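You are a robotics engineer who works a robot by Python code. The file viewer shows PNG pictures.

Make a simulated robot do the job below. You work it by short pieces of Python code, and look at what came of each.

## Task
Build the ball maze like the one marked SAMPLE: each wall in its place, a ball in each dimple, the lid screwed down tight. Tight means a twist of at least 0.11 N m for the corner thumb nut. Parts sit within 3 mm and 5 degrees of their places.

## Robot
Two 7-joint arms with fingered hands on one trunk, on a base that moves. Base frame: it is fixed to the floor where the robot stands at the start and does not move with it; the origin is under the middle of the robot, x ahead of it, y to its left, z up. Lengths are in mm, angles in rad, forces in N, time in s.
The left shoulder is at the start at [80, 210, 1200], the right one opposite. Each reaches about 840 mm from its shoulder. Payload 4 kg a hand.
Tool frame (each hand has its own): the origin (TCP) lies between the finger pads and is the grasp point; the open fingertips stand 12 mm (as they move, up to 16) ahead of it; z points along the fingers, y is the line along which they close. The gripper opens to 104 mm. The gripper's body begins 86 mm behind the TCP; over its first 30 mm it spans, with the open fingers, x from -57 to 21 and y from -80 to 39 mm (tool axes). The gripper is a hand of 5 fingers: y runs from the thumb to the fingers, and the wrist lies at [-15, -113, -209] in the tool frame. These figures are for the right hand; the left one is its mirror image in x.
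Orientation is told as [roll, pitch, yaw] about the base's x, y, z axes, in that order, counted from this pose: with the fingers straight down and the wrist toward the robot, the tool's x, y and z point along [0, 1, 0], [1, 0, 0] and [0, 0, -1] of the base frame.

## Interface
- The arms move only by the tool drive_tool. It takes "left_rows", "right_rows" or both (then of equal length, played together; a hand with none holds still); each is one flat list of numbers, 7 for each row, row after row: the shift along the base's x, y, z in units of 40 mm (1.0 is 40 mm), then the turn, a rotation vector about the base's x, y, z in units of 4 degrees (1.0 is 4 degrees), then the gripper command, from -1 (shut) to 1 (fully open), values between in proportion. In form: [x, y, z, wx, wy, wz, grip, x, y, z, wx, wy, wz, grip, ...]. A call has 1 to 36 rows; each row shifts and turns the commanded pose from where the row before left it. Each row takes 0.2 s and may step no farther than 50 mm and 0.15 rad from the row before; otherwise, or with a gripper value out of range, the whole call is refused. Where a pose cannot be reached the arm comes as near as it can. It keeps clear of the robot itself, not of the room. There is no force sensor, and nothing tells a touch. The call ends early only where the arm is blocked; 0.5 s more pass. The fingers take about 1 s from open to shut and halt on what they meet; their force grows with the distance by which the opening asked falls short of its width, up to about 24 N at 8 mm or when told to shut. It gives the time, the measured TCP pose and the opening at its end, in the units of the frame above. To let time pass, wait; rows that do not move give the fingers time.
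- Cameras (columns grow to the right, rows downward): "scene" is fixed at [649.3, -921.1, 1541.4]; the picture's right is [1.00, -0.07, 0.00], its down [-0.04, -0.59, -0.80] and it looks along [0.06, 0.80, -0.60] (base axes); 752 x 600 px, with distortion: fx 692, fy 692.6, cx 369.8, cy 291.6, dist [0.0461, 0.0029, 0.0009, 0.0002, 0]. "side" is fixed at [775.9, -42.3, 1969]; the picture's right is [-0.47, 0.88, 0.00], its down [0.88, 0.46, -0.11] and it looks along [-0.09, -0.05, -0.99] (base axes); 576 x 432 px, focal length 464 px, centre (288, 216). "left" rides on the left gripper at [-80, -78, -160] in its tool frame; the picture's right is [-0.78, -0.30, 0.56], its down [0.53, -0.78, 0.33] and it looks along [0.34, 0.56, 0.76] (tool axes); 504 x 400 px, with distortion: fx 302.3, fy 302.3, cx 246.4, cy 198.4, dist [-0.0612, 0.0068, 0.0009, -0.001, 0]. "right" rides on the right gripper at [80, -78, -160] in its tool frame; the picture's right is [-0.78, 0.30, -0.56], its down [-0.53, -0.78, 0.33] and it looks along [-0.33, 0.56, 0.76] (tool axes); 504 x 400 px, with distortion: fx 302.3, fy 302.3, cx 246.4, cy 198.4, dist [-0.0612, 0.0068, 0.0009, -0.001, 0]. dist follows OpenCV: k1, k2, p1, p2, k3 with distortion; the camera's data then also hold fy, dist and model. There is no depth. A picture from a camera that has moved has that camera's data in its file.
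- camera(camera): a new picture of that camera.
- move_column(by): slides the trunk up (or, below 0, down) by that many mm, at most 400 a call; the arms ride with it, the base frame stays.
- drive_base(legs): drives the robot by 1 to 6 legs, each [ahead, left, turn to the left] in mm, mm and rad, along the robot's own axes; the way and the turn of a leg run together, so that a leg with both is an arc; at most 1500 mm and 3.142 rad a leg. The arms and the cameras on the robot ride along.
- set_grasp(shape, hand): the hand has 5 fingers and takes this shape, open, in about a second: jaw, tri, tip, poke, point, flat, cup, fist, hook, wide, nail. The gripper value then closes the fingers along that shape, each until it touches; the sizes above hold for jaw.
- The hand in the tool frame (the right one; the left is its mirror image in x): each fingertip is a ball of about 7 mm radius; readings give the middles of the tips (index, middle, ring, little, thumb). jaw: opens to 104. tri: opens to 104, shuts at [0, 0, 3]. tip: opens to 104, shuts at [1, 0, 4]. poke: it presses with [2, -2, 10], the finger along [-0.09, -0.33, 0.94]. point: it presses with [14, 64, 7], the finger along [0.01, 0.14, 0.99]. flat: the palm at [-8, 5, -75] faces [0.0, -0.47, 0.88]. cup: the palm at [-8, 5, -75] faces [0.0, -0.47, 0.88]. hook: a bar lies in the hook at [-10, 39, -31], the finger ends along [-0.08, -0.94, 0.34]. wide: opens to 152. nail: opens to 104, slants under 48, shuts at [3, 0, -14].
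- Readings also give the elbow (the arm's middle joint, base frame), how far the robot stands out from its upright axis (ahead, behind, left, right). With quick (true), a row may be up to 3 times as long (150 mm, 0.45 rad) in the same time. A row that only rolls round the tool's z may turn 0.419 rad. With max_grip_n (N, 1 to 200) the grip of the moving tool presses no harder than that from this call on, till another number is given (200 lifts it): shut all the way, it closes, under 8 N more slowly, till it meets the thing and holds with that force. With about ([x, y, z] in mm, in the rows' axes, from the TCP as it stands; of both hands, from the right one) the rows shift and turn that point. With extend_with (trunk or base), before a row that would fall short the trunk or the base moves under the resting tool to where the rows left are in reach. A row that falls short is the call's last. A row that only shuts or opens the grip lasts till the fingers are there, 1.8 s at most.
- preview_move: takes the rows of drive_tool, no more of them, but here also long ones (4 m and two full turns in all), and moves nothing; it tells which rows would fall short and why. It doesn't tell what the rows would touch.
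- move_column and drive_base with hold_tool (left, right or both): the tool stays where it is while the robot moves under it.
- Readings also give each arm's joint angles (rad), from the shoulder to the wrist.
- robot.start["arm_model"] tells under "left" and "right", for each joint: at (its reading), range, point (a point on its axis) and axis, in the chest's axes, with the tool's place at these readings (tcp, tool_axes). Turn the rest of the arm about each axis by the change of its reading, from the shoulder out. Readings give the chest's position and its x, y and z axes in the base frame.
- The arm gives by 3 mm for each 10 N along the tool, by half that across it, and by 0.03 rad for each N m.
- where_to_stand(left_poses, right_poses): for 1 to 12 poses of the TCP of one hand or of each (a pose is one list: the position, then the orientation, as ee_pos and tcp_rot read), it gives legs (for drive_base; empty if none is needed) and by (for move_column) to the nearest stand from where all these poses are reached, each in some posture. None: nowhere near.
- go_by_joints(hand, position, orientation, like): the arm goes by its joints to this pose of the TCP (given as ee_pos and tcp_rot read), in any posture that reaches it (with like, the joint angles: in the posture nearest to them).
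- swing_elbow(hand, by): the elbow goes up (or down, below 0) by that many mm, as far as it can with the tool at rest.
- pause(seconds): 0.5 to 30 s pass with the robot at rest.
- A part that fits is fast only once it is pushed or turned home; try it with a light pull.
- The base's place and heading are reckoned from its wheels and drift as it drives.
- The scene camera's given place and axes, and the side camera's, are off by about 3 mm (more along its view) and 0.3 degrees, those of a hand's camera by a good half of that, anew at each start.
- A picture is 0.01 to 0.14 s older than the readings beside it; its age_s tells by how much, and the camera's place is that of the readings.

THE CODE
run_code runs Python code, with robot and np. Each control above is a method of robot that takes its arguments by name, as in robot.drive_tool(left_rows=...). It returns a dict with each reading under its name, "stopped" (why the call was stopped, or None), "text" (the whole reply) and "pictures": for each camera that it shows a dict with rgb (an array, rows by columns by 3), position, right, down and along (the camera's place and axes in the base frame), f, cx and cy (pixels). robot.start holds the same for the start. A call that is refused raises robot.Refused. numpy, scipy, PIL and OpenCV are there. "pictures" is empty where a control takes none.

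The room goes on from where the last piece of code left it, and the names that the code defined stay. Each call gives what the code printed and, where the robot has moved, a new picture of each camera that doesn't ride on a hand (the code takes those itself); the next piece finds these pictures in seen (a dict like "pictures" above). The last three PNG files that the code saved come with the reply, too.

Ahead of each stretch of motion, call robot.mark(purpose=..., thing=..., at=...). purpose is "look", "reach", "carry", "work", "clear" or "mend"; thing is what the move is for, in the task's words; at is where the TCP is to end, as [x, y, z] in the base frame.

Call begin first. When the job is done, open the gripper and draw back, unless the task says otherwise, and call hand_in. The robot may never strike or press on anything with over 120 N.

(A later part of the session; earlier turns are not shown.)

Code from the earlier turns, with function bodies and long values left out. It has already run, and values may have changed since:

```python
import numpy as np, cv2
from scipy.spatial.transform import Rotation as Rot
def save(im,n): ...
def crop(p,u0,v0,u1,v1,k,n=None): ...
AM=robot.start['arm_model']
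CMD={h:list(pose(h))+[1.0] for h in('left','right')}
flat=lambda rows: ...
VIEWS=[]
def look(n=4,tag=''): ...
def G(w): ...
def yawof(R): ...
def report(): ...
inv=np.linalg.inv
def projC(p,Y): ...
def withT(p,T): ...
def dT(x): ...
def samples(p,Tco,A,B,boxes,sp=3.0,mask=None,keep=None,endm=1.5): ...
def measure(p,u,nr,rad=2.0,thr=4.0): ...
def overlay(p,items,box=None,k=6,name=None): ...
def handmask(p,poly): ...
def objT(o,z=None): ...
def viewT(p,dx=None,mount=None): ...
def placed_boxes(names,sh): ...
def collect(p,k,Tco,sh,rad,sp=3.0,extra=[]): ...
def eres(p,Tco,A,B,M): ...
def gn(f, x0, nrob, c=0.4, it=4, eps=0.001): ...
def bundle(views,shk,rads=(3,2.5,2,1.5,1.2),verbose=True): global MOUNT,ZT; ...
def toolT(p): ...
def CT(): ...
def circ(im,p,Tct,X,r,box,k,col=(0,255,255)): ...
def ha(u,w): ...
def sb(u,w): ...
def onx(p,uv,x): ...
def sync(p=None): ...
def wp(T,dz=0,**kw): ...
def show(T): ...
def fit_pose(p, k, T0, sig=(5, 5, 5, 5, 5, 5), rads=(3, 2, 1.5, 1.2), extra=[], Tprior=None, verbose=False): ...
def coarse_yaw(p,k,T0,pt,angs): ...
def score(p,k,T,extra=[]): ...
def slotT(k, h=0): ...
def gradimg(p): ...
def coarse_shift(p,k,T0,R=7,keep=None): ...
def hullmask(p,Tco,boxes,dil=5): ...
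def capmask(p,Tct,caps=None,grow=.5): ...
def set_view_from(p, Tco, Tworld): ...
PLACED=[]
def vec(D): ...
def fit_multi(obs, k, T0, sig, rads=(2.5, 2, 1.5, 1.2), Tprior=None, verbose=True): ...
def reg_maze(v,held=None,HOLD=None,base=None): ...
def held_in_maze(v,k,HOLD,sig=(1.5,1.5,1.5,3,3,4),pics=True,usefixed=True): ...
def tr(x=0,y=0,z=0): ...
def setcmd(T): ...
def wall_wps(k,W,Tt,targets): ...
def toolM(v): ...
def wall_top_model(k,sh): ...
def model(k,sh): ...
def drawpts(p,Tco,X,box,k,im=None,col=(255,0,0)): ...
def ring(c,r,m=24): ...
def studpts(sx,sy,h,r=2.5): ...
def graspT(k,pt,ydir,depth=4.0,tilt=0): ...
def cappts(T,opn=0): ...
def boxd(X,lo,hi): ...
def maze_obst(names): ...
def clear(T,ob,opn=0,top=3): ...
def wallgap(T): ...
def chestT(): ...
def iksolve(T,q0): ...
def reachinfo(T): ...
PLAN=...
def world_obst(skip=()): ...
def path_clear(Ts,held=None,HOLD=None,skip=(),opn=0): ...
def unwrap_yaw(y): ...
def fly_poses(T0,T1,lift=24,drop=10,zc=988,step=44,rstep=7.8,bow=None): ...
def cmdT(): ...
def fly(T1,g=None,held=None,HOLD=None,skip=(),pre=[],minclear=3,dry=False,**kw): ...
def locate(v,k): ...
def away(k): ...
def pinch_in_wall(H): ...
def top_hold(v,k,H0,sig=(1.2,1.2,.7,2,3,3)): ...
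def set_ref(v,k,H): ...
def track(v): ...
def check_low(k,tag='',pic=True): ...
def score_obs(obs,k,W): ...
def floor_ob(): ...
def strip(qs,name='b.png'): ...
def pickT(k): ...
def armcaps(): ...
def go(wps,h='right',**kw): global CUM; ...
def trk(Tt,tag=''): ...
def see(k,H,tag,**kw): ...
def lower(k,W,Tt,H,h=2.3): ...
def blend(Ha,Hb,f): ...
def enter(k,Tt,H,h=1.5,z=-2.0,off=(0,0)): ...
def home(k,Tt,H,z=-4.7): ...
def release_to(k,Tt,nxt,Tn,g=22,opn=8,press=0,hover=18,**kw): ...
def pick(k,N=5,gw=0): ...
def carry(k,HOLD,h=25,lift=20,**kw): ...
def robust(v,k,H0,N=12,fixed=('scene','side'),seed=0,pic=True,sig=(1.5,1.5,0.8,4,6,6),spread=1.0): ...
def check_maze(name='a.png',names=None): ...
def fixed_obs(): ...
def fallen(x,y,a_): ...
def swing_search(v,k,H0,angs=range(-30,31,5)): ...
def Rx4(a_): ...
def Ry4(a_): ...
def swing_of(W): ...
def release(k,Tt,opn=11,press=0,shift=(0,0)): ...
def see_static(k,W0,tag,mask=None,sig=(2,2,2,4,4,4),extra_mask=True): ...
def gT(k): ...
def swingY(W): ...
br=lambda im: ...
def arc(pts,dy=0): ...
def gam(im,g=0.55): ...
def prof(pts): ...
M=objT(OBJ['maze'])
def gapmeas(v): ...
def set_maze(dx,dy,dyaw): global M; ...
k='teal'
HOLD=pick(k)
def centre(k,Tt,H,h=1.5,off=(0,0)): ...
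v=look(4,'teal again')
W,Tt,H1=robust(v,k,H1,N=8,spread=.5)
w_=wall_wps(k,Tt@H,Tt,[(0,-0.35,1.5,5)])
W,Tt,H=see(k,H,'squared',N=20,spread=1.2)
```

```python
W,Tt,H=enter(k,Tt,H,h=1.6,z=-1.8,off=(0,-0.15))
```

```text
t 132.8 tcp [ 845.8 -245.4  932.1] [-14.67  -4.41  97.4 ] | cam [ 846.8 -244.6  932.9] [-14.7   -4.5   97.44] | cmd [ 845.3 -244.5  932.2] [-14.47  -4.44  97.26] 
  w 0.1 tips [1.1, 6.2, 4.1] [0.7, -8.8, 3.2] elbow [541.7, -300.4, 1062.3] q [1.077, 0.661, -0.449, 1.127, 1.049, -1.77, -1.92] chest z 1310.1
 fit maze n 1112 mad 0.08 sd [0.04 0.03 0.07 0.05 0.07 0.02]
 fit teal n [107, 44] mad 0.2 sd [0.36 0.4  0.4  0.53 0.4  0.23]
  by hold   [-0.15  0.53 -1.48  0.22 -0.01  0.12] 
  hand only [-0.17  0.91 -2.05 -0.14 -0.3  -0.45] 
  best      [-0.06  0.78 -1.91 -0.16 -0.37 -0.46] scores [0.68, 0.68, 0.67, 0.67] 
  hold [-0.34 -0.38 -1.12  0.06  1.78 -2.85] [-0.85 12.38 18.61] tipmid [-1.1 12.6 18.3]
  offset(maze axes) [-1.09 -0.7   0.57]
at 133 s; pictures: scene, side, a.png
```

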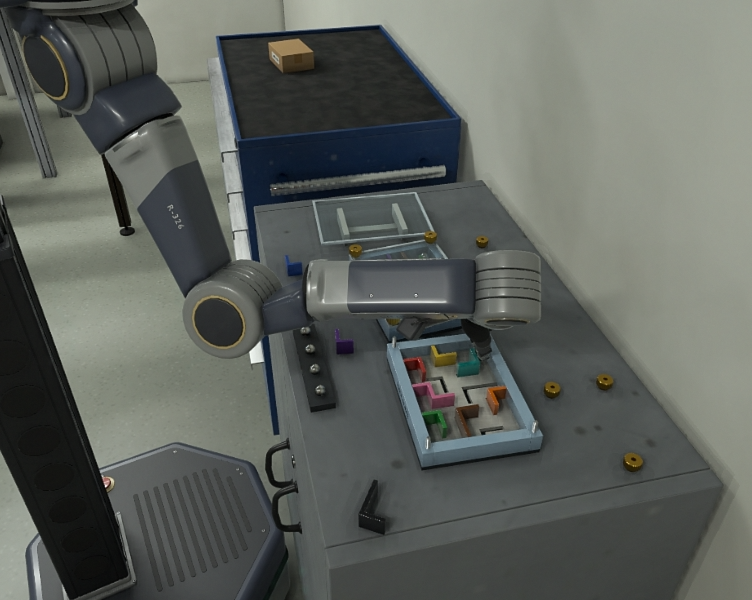

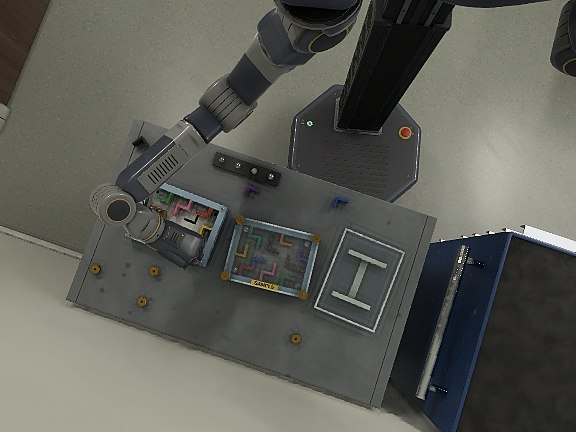

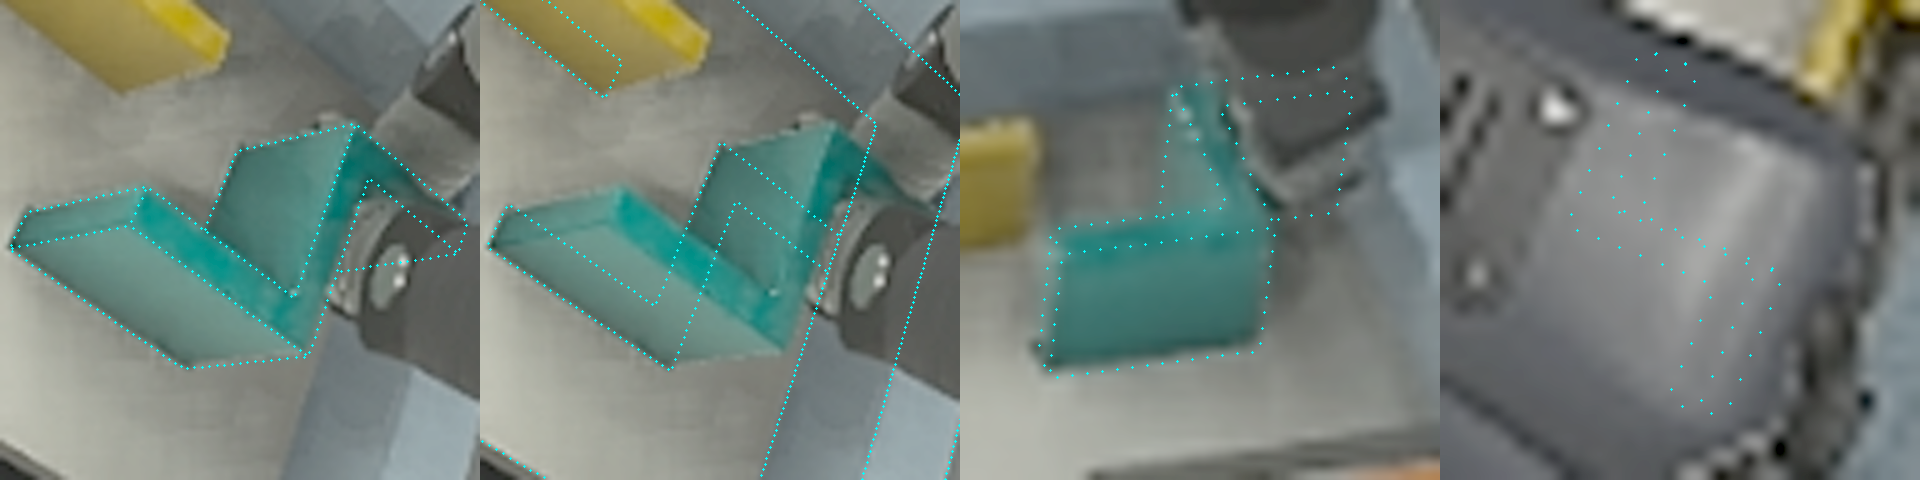

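```python
W,Tt,H=home(k,Tt,H,z=-4.3)
print(clear(Tt,maze_obst(PLACED),0),clear(Tt,maze_obst(PLACED),4.5))
```

```text
t 133.6 tcp [ 847.1 -244.5  930.2] [-14.84  -4.93  97.8 ] | cam [ 847.4 -245.   930.6] [-14.93  -5.02  97.92] | cmd [ 845.  -244.4  930.2] [-14.86  -4.79  97.87] 
  w 0.1 tips [1.1, 6.2, 4.1] [0.7, -8.8, 3.2] elbow [541.7, -300.4, 1062.3] q [1.079, 0.661, -0.447, 1.114, 1.054, -1.772, -1.937] chest z 1310.1
 fit maze n 1167 mad 0.07 sd [0.04 0.03 0.07 0.05 0.07 0.02]
 fit teal n [102, 49] mad 0.24 sd [0.4  0.42 0.43 0.57 0.46 0.24]
  by hold   [ 0.13  0.63 -4.49 -0.08  0.1   0.01] 
  hand only [-0.01  1.01 -4.49  0.14  0.04 -0.41] 
  best      [-0.07  1.06 -4.58  0.13  0.08 -0.41] scores [0.68, 0.68, 0.68, 0.68] 
  hold [-0.52  0.06 -1.2   0.25  1.76 -3.27] [-0.73 12.02 18.66] tipmid [-1.  12.2 18.4]
  offset(maze axes) [-0.92 -0.04  0.37]
[(0.1, 'thumbtip', 'rim'), (1.7, 'idxtip', 'rim'), (3.7, 'idxtip', 'rim')] [(-0.3, 'idxtip', 'rim'), (-0.0, 'thumbtip', 'rim'), (1.8, 'idxtip', 'rim')]
at 134 s; pictures: scene, side, a.png
```

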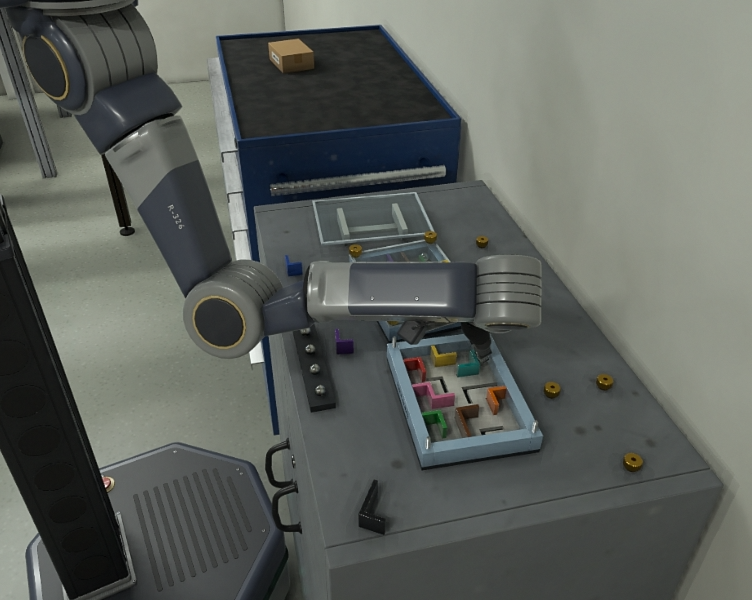

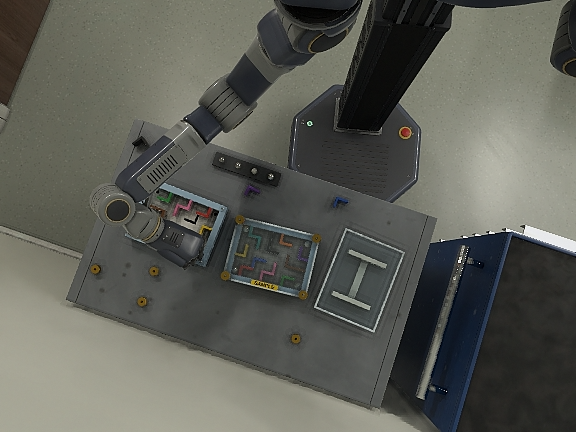

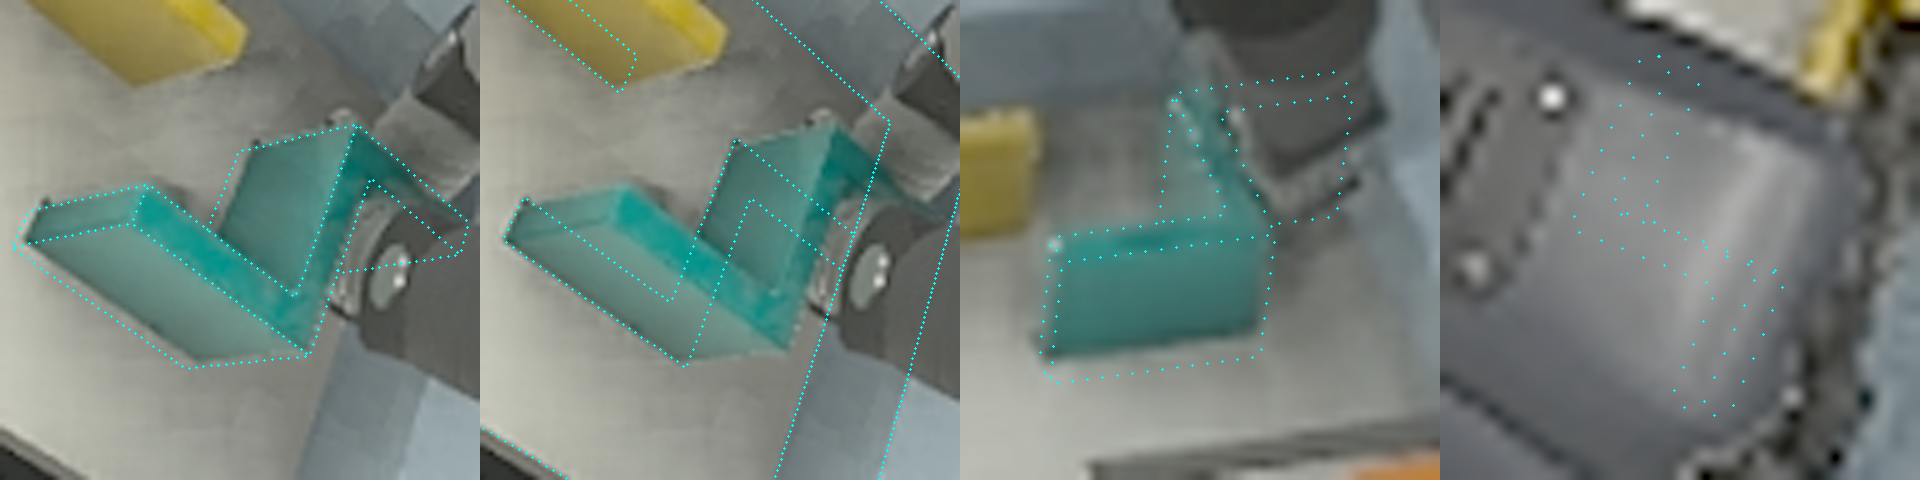

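```python
release(k,Tt,opn=11)
```

```text
released: w 11.2 tip gap 11.1 [[0.6, 11.1, 3.1], [0.7, -14.4, 3.3]]
at 135 s; pictures: scene, side, b.png
```

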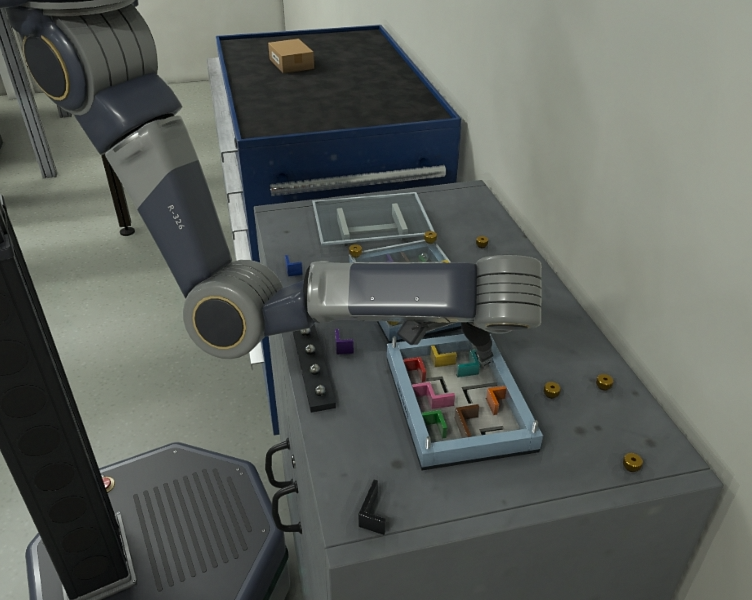

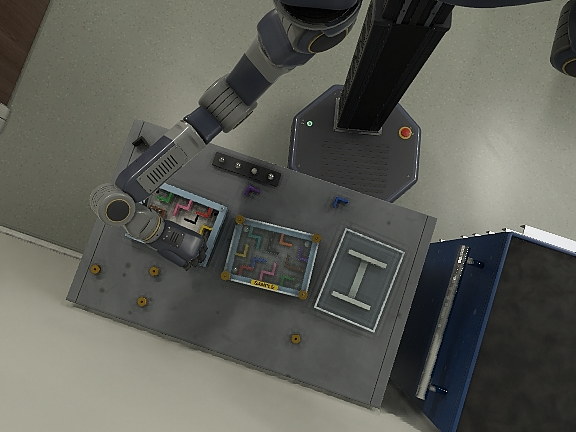

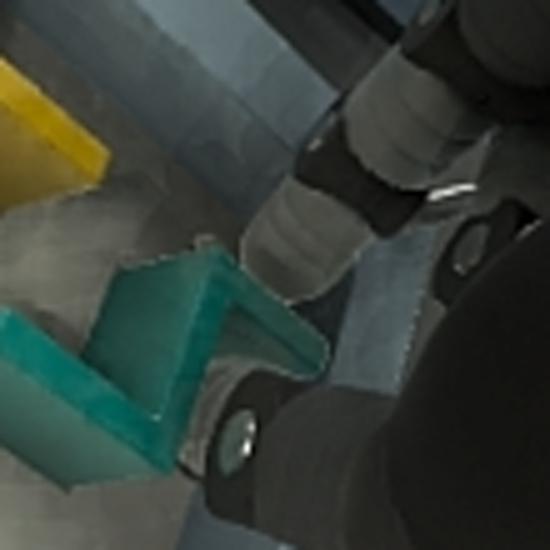

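```python
def prev_chain(Ts,g=None):
    # coarse chain of poses, unwrapped yaw, long rows
    p,R,g0=CMD['right']; rows=[]; T0=cmdT()
    for T1 in Ts:
        for T in fly_poses(T0,T1,lift=0,drop=0,step=400,rstep=30):
            rows.append(np.r_[(T[:3,3]-p)/40,Rot.from_matrix(T[:3,:3]@R.T).as_rotvec(degrees=True)/4,g0]); p,R=T[:3,3],T[:3,:3]
        T0=T1
    print(len(rows),robot.preview_move(right_rows=flat(rows))['text'][:600])
Tb=pickT('blue'); Tpl=M@slotT('blue',-4.2)@gT('blue')
print(yawof(Tb),yawof(Tpl))
prev_chain([Tb,Tpl,pickT('purple')])
print([ (j['range']) for j in AM['right']['joints']] if 'joints' in AM['right'] else AM['right'])
```

```text
93.96647657116783 -86.63090157709989
15 every row is in reach
right fingertips at the last pose, as now bent (base frame): [[669.0, -193.0, 919.0], [677.0, -212.0, 970.0], [694.0, -219.0, 976.0], [704.0, -222.0, 983.0], [667.0, -218.0, 917.0]]
{'at': [0.82659, 1.18525, -0.4667, 1.73625, 0.81926, -2.01551, 0.18867], 'range': [[-1.8675, 1.8675], [-1.15192, 2.16421], [-2.56563, 2.56563], [0.03491, 2.56563], [-2.86234, 2.86234], [-2.00713, 2.00713], [-3.00197, 3.00197]], 'point': [[76.1, -209.0, 70.5], [76.3, -209.0, 0.5], [132.9, -270.4, -33.1], [253.8, -414.8, -128.2], [282.3, -385.2, -39.1], [373.1, -350.6, 140.3], [415.5, -350.6, 84.6]], 'axis': [[0.0031, -0.0008, -1.0], [-0.7356, -0.6774, -0.0017], [0.6288, -0.6819, -0.3737], [-0.5435, -0.7291, 0.4159], [0.4449, 0.1699, 0.8793], [0.149, -0.9822, 0.1144], [0.6058, -0.0008, -0.7956]], 'slides': [False, False, False, False, False, False, False], 'tcp': [487.6, -335.7, -68.4], 'tool_axes': [[0.0003, 1.0, -0.0007], [1.0, -0.0003, 0.005], [0.005, -0.0007, -1.0]]}
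at 135 s; pictures: scene, side
```

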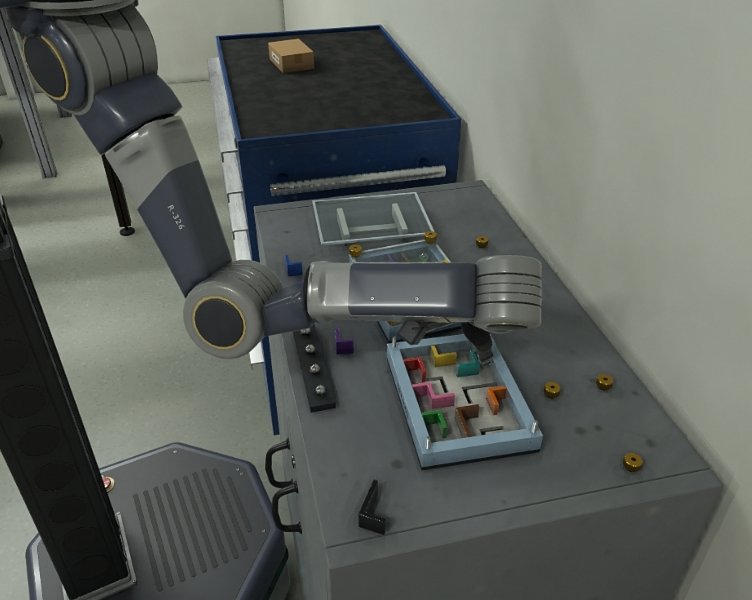

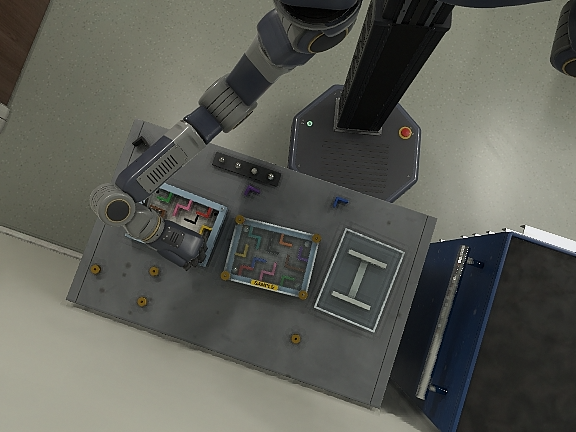

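```python
PLAN['blue']=((0,-12.0),0,0)
k='blue'
robot.mark(purpose='reach',thing='blue wall',at=[float(x) for x in pickT(k)[:3,3]])
fly(tr(0,0,18)@pickT(k),G(22))
check_maze('c.png')
HOLD=pick(k)
```

```text
rows 13 clear [(10.5, 10, 'idxtip', 'blue'), (26.1, 0, 'idxtip', 'stud'), (26.7, 10, 'thumbtip', 'table'), (28.3, 10, 'idxtip', 'lid')]
t 139.0 tcp [598.2 -10.9 938.6] [ 0.23 -5.73 93.91] | cam [598.5 -10.6 938.7] [ 0.17 -5.67 94.03] | cmd [599.7 -10.4 939.6] [ 0.16 -6.   93.97] 
  w 20.1 tips [0.3, 17.8, 3.8] [0.3, -18.7, 3.5] elbow [345.8, -153.1, 1018.8] q [0.958, -0.206, -0.675, 2.068, 0.644, -1.834, -1.358] chest z 1309.2
 fit blue n 83 mad 0.16 sd [0.39 0.35 0.75 0.19 0.19 0.52]
 off from map [-1.57 -1.03 -0.57 -0.06  0.01  1.02]
 fit blue n 101 mad 0.18 sd [0.4  0.32 0.67 0.18 0.19 0.4 ]
 off from map [-3.48 -0.79 -0.53 -0.06  0.06  1.15]
 pinch centre error [-0.74 -0.34  0.45]
t 141.4 tcp [601.8 -11.5 921.6] [ 0.17 -6.42 94.77] | cam [601.7 -13.9 921.2] [ 0.15 -6.4  94.88] | cmd [600.1 -11.2 922. ] [ 0.23 -6.48 93.71] 
  w 0.1 tips [1.4, 10.1, 3.5] [-0.7, -6.8, 2.6] elbow [341.7, -150.3, 1016.8] q [0.96, -0.215, -0.648, 2.007, 0.649, -1.803, -1.431] chest z 1309.2
 hold vs plan [ 1.52  0.48 -0.08 -0.83  0.61  1.87] score 0.8 [ -2.12 -12.68  17.39]
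at 141 s; pictures: scene, side, c.png, b.png
```

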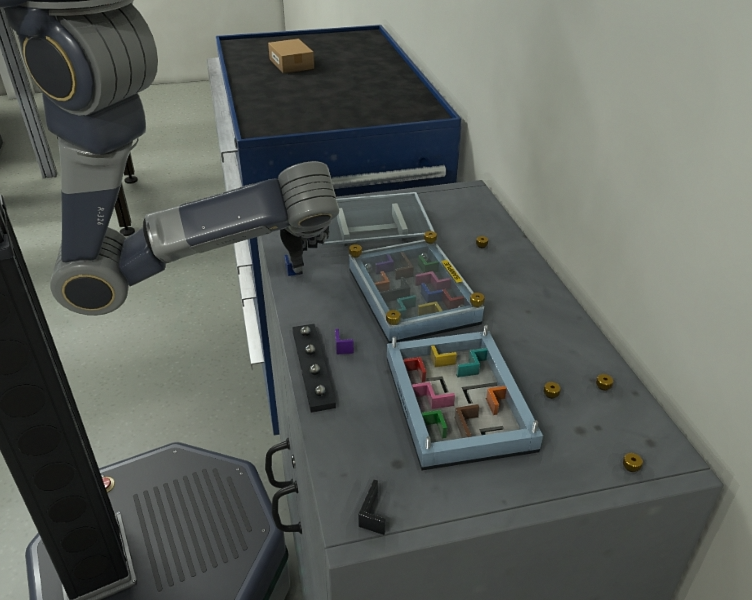

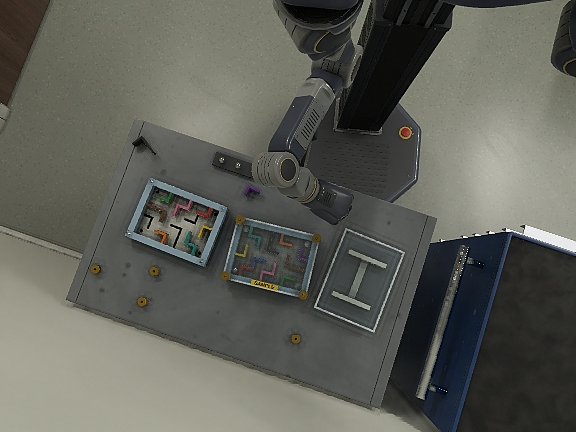

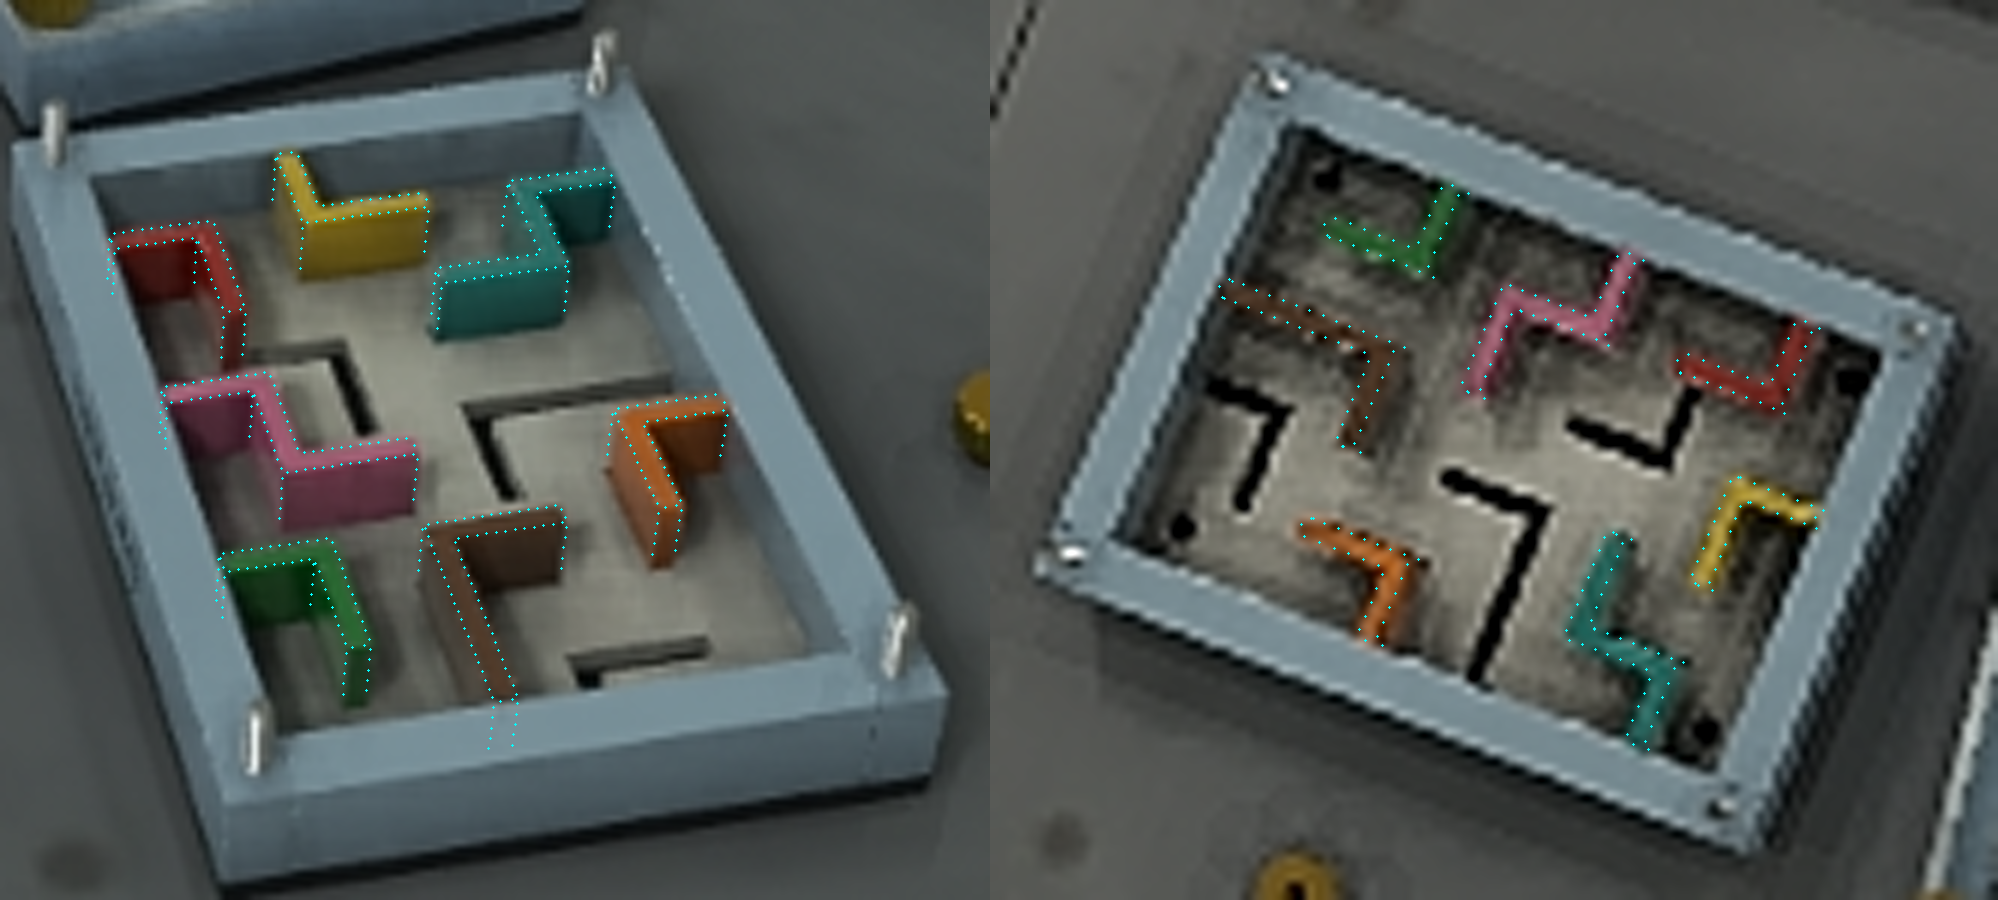

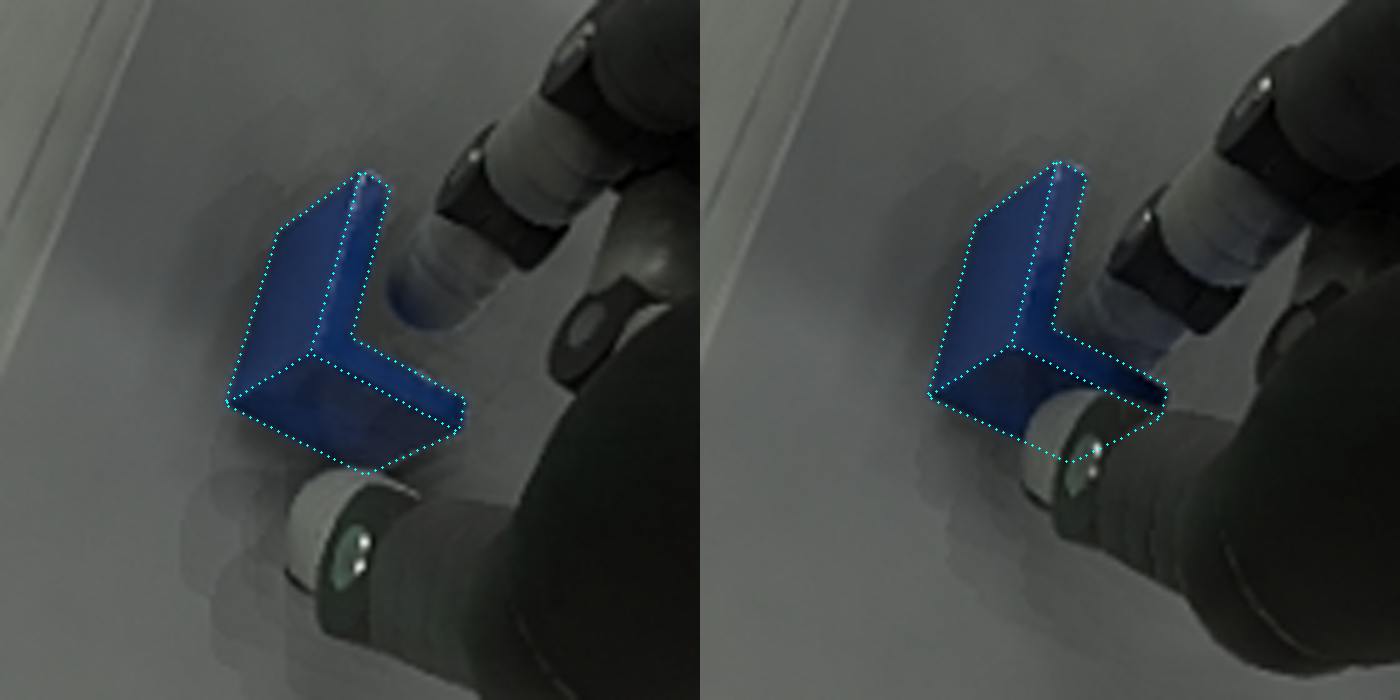

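```python
W,Tt,H=carry(k,HOLD)
```

```text
rows 27 clear [(8.1, 24, 'held', 'red'), (16.5, 14, 'held', 'snut'), (19.0, 24, 'held', 'teal'), (20.2, 18, 'held', 'stud')]
t 150.2 tcp [ 776.9 -278.8  957.3] [  1.03  -6.3  -87.61] | cam [ 777.7 -280.4  956.7] [  0.93  -6.47 -87.57] | cmd [ 776.  -277.2  958.2] [  1.03  -6.55 -88.6 ] 
  w 0.1 tips [1.7, 7.6, 4.6] [-0.7, -6.8, 2.6] elbow [483.4, -115.4, 1023.7] q [-0.278, 0.363, 0.682, 1.674, -1.004, -1.749, 1.23] chest z 1308.9
 fit maze n 833 mad 0.08 sd [0.06 0.04 0.09 0.08 0.05 0.02]
 fit blue n [86, 41] mad 0.15 sd [0.18 0.17 0.25 0.39 0.55 0.44]
  by hold   [ 3.43  2.23 23.52 -0.19  0.19  0.9 ] 
  hand only [ 3.42  2.78 23.49 -0.06 -1.3   0.69] 
  best      [ 3.27  2.84 23.7  -0.2  -1.21  0.64] scores [0.74, 0.74, 0.74, 0.74] 
  hold [ 1.35  1.09  0.1  -0.83 -0.8   1.62] [ -1.48 -13.3   17.24] tipmid [  0.4 -14.   17.1]
  offset(maze axes) [0. 0. 0.]
at 150 s; pictures: scene, side, a.png
```

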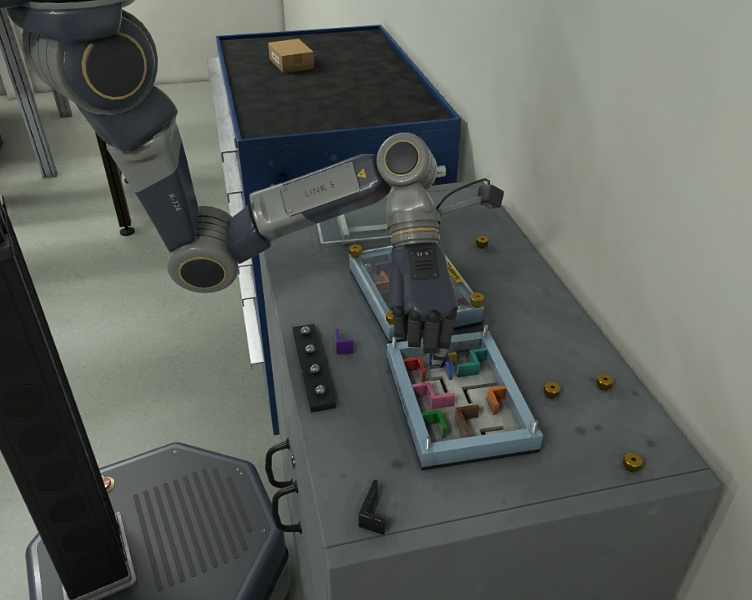

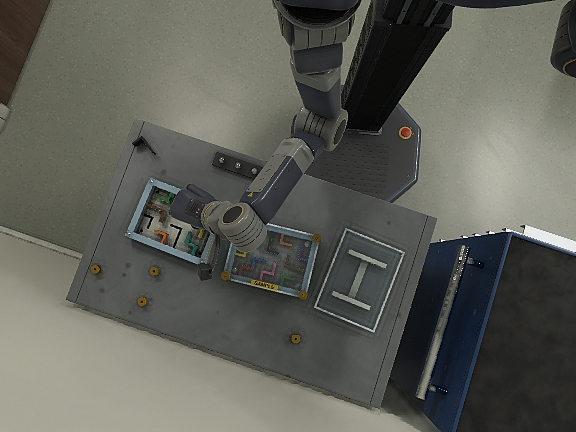

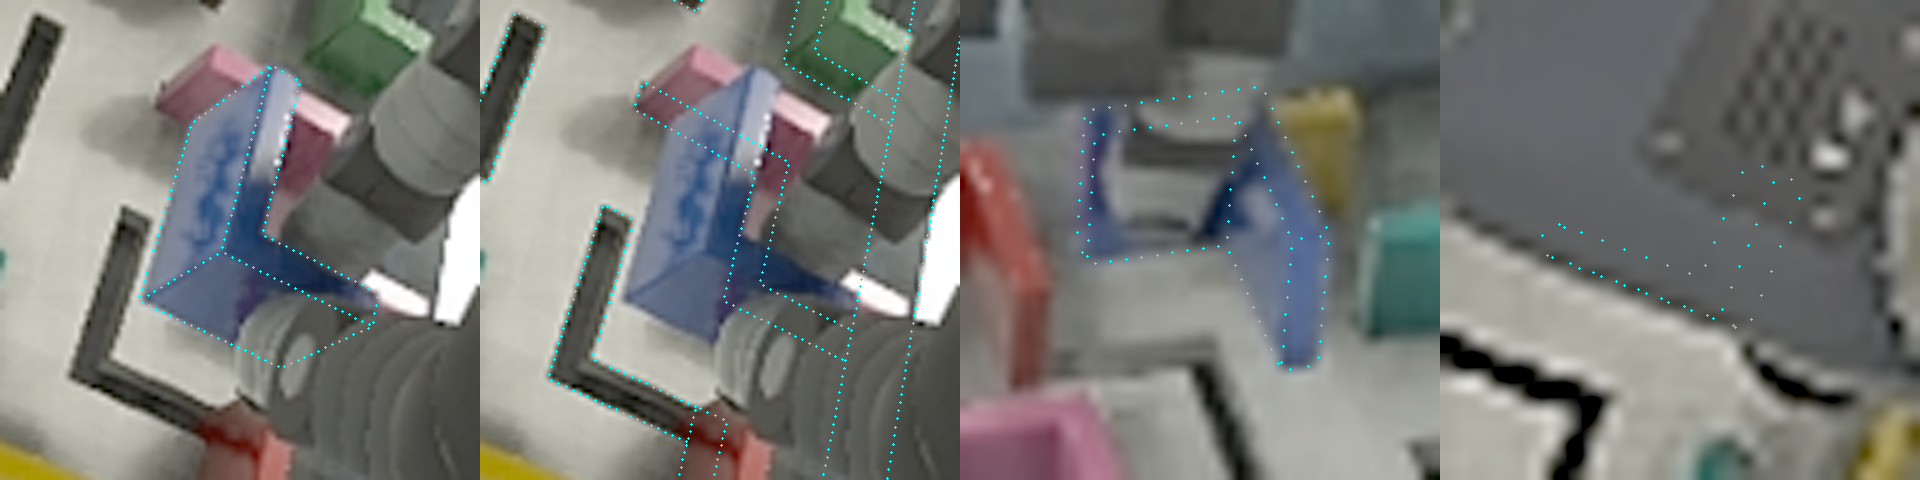

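```python
print(clear(slotT(k,-4.2)@inv(H),maze_obst(PLACED),0),clear(slotT(k,-4.2)@inv(H),maze_obst(PLACED),4.5))
W,Tt,H=lower(k,W,Tt,H,h=2.5)
```

```text
[(0.5, 'thumbtip', 'red'), (1.7, 'idxtip', 'red'), (4.1, 'thumbtip', 'red')] [(0.9, 'thumbtip', 'red'), (2.1, 'thumbtip', 'red'), (4.0, 'thumbtip', 'yellow')]
t 151.2 tcp [ 774.4 -275.   936.1] [  0.97  -5.21 -87.95] | cam [ 775.2 -276.7  936. ] [  0.99  -5.37 -88.04] | cmd [ 773.9 -278.2  935.5] [  0.93  -5.14 -88.32] 
  w 0.1 tips [1.7, 7.6, 4.6] [-0.7, -6.8, 2.6] elbow [471.0, -126.4, 1019.0] q [-0.293, 0.33, 0.693, 1.646, -0.962, -1.731, 1.293] chest z 1309.2
 fit maze n 809 mad 0.08 sd [0.06 0.04 0.09 0.07 0.05 0.02]
 fit blue n [91, 38] mad 0.13 sd [0.2  0.16 0.26 0.4  0.54 0.4 ]
  by hold   [-1.19  0.88  3.78  0.   -0.25  0.23] 
  hand only [-1.22  0.99  3.85 -0.32 -0.25 -0.31] 
  best      [-1.18  0.95  3.77 -0.34 -0.22 -0.31] scores [0.77, 0.77, 0.77, 0.77] 
  hold [ 1.35  1.17  0.09 -1.17 -0.77  1.07] [ -1.37 -13.49  17.17] tipmid [  0.5 -14.1  17. ]
  offset(maze axes) [-1.22  0.37  1.28]
at 151 s; pictures: scene, side, a.png
```

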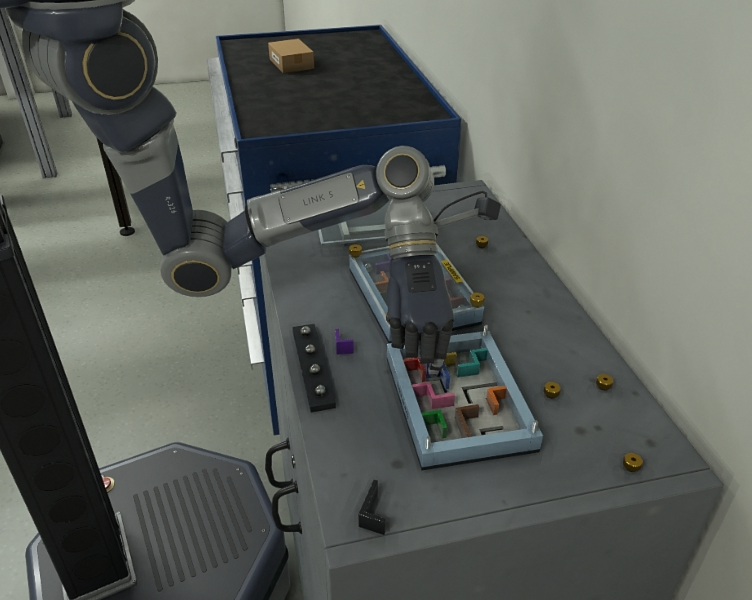

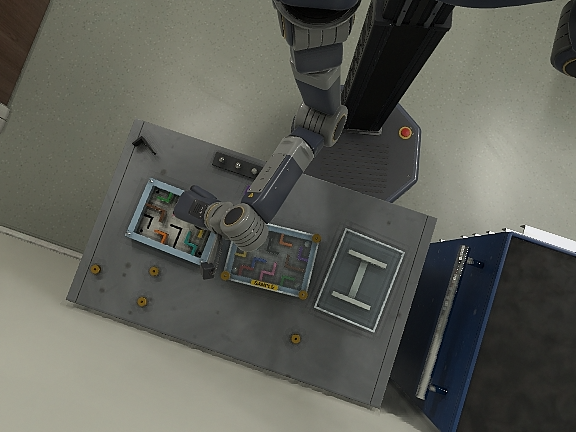

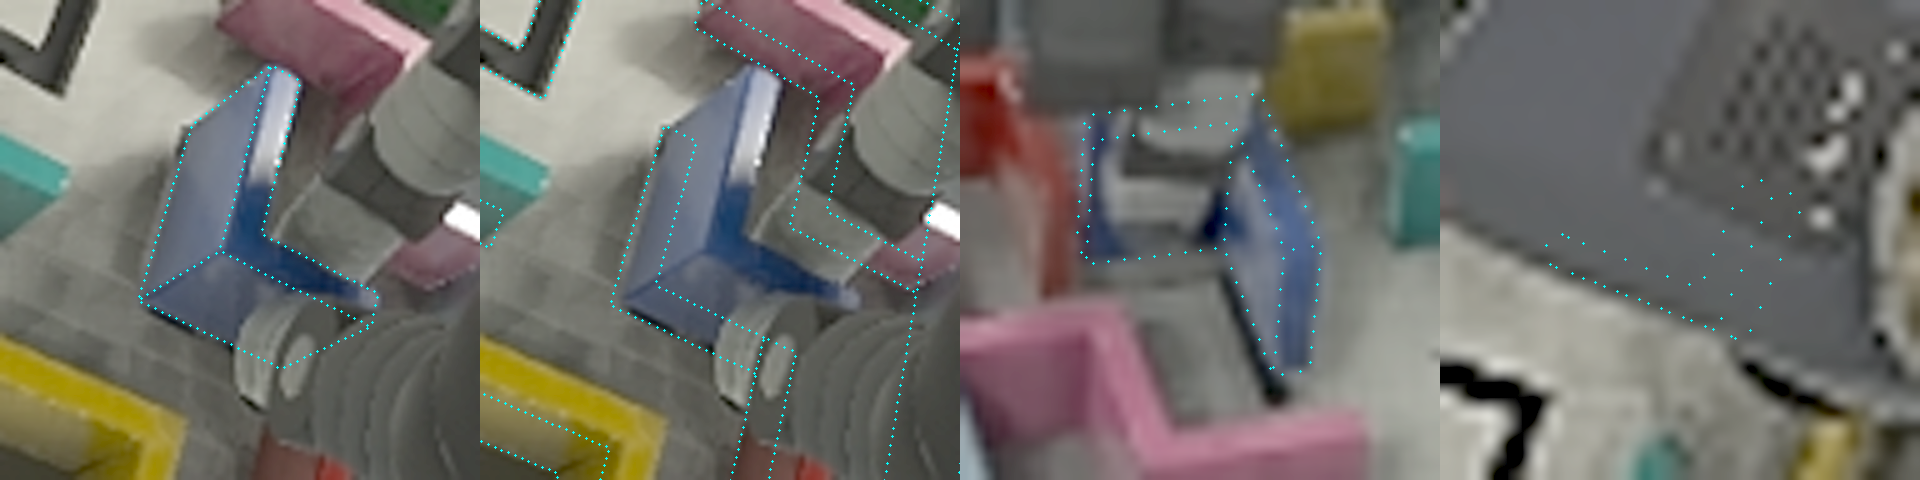

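```python
W,Tt,H=centre(k,Tt,H,1.6,off=(0,0.1))
```

```text
t 152.3 tcp [ 774.  -275.5  935.4] [  1.03  -4.87 -87.55] | cam [ 774.8 -278.3  933.3] [  0.98  -4.98 -87.43] | cmd [ 773.3 -278.4  934.5] [  1.28  -5.15 -87.81] 
  w 0.1 tips [1.7, 7.6, 4.6] [-0.7, -6.8, 2.6] elbow [470.1, -124.8, 1018.8] q [-0.293, 0.319, 0.696, 1.651, -0.948, -1.723, 1.288] chest z 1309.2
 fit maze n 917 mad 0.08 sd [0.06 0.03 0.08 0.06 0.04 0.02]
 fit blue n [91, 36] mad 0.19 sd [0.24 0.18 0.34 0.42 0.56 0.41]
  by hold   [-0.35  0.18  1.61 -0.23  0.22  0.19] 
  hand only [-0.29  0.2   1.68 -0.34 -0.08  0.04] 
  best      [-0.43  0.32  1.93 -0.29 -0.02  0.02] scores [0.76, 0.76, 0.76, 0.76] 
  hold [ 1.26  1.31  0.41 -1.22 -1.02  0.9 ] [ -1.17 -13.65  16.84] tipmid [  0.7 -14.3  16.7]
  offset(maze axes) [-1.44  0.54  1.34]
at 152 s; pictures: scene, side, a.png
```

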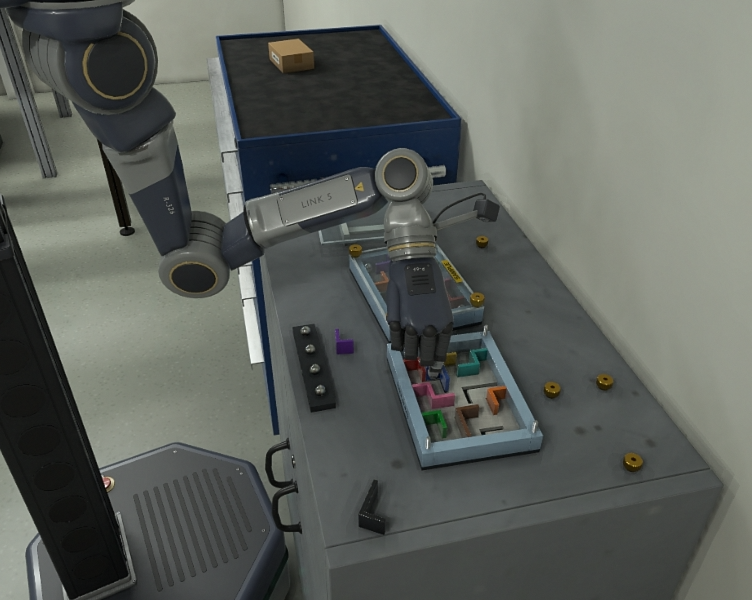

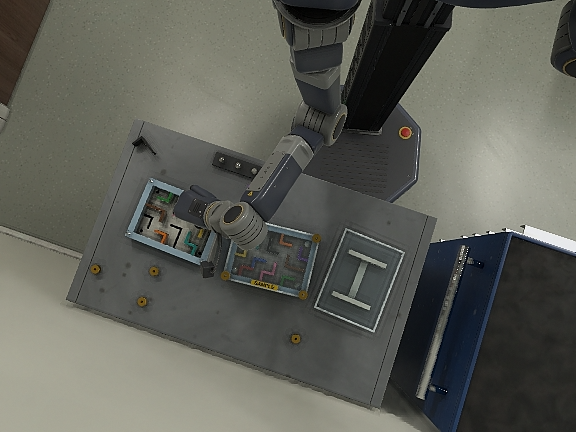

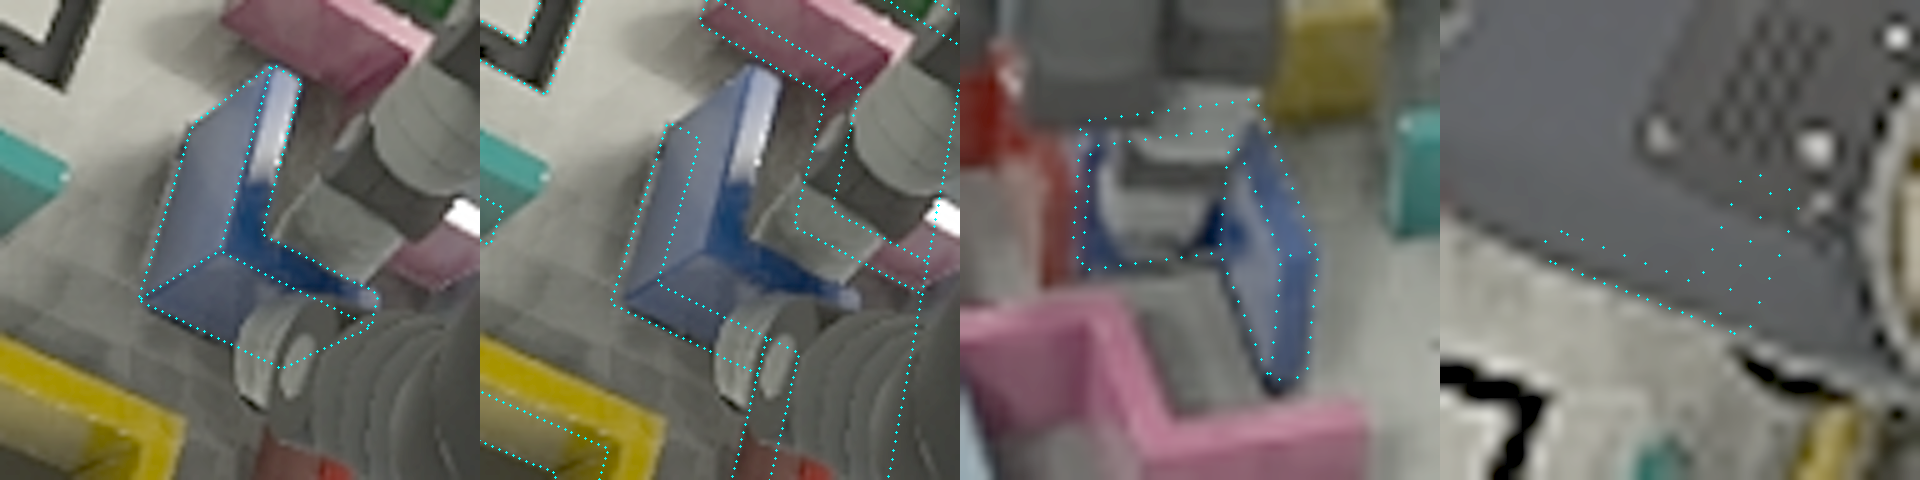

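```python
def down(k,Tt,H,z=-2.0,off=(0,0)):
    W=Tt@H; h=vec(inv(slotT(k))@W)[2]
    w_=wall_wps(k,W,Tt,[(off[0],off[1],max(h-1.0,.5),5),(off[0],off[1],z,1.6)])
    go(w_); report()
    return see(k,H,'in',spread=.6)
W,Tt,H=down(k,Tt,H,z=-2.3,off=(0,0.1))
e=vec(inv(slotT(k))@W)
if e[2]<-1.2 and np.abs(e[3:5]).max()<2.5: W,Tt,H=home(k,Tt,H,z=-4.3)
print(clear(Tt,maze_obst(PLACED),0),clear(Tt,maze_obst(PLACED),4.5))
```

```text
t 153.4 tcp [ 774.2 -276.6  928.3] [  1.49  -4.93 -87.66] | cam [ 773.2 -278.1  929.5] [  1.47  -5.02 -87.53] | cmd [ 773.2 -278.6  930.3] [  1.32  -4.91 -87.64] 
  w 0.1 tips [1.7, 7.6, 4.6] [1.2, -7.2, 3.5] elbow [465.5, -128.3, 1018.1] q [-0.298, 0.302, 0.7, 1.653, -0.935, -1.712, 1.306] chest z 1309.2
 fit maze n 926 mad 0.1 sd [0.05 0.03 0.08 0.06 0.04 0.02]
 fit blue n [64, 27] mad 0.23 sd [0.5  0.39 0.47 0.94 1.18 0.47]
  by hold   [ 0.31 -0.8  -2.63  0.07 -0.21  0.02] 
  hand only [ 0.52  0.2  -2.74  2.43 -0.22 -0.88] 
  best      [ 0.61  0.11 -2.88  2.4  -0.25 -0.85] scores [0.71, 0.71, 0.7, 0.7] 
  hold [ 1.55  2.22  0.13  1.12 -1.05  0.04] [ -1.24 -13.87  17.68] tipmid [  0.5 -13.5  17.1]
  offset(maze axes) [-1.19 -0.38  1.  ]
t 153.9 tcp [ 774.5 -276.6  928.1] [ -0.86  -4.76 -86.97] | cam [ 774.8 -278.3  929.1] [ -0.8   -4.89 -86.87] | cmd [ 773.  -278.6  929.2] [ -1.02  -5.01 -86.56] 
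  w 0.1 tips [1.7, 7.6, 4.6] [1.2, -7.2, 3.5] elbow [475.5, -122.2, 1019.0] q [-0.281, 0.332, 0.696, 1.623, -0.953, -1.723, 1.267] chest z 1309.2
 fit maze n 832 mad 0.08 sd [0.06 0.04 0.08 0.06 0.04 0.02]
 fit blue n [63, 24] mad 0.2 sd [0.55 0.42 0.49 1.03 1.25 0.51]
  by hold   [-0.27  0.55 -4.49  0.28  0.1  -0.37] 
  hand only [-0.27  0.54 -4.52  0.23  0.33 -1.25] 
  best      [-0.19  0.4  -4.6  -0.1   0.19 -1.28] scores [0.75, 0.74, 0.74, 0.74] 
  hold [ 1.63  2.07  0.02  0.75 -0.95 -0.88] [ -1.13 -13.86  17.7 ] tipmid [  0.6 -13.5  17.1]
  offset(maze axes) [-1.53  0.07  0.74]
[(0.3, 'thumbtip', 'red'), (1.7, 'idxtip', 'red'), (4.1, 'thumbtip', 'red')] [(0.5, 'thumbtip', 'red'), (1.9, 'thumbtip', 'red'), (4.1, 'idxtip', 'red')]
at 154 s; pictures: scene, side, a.png
```

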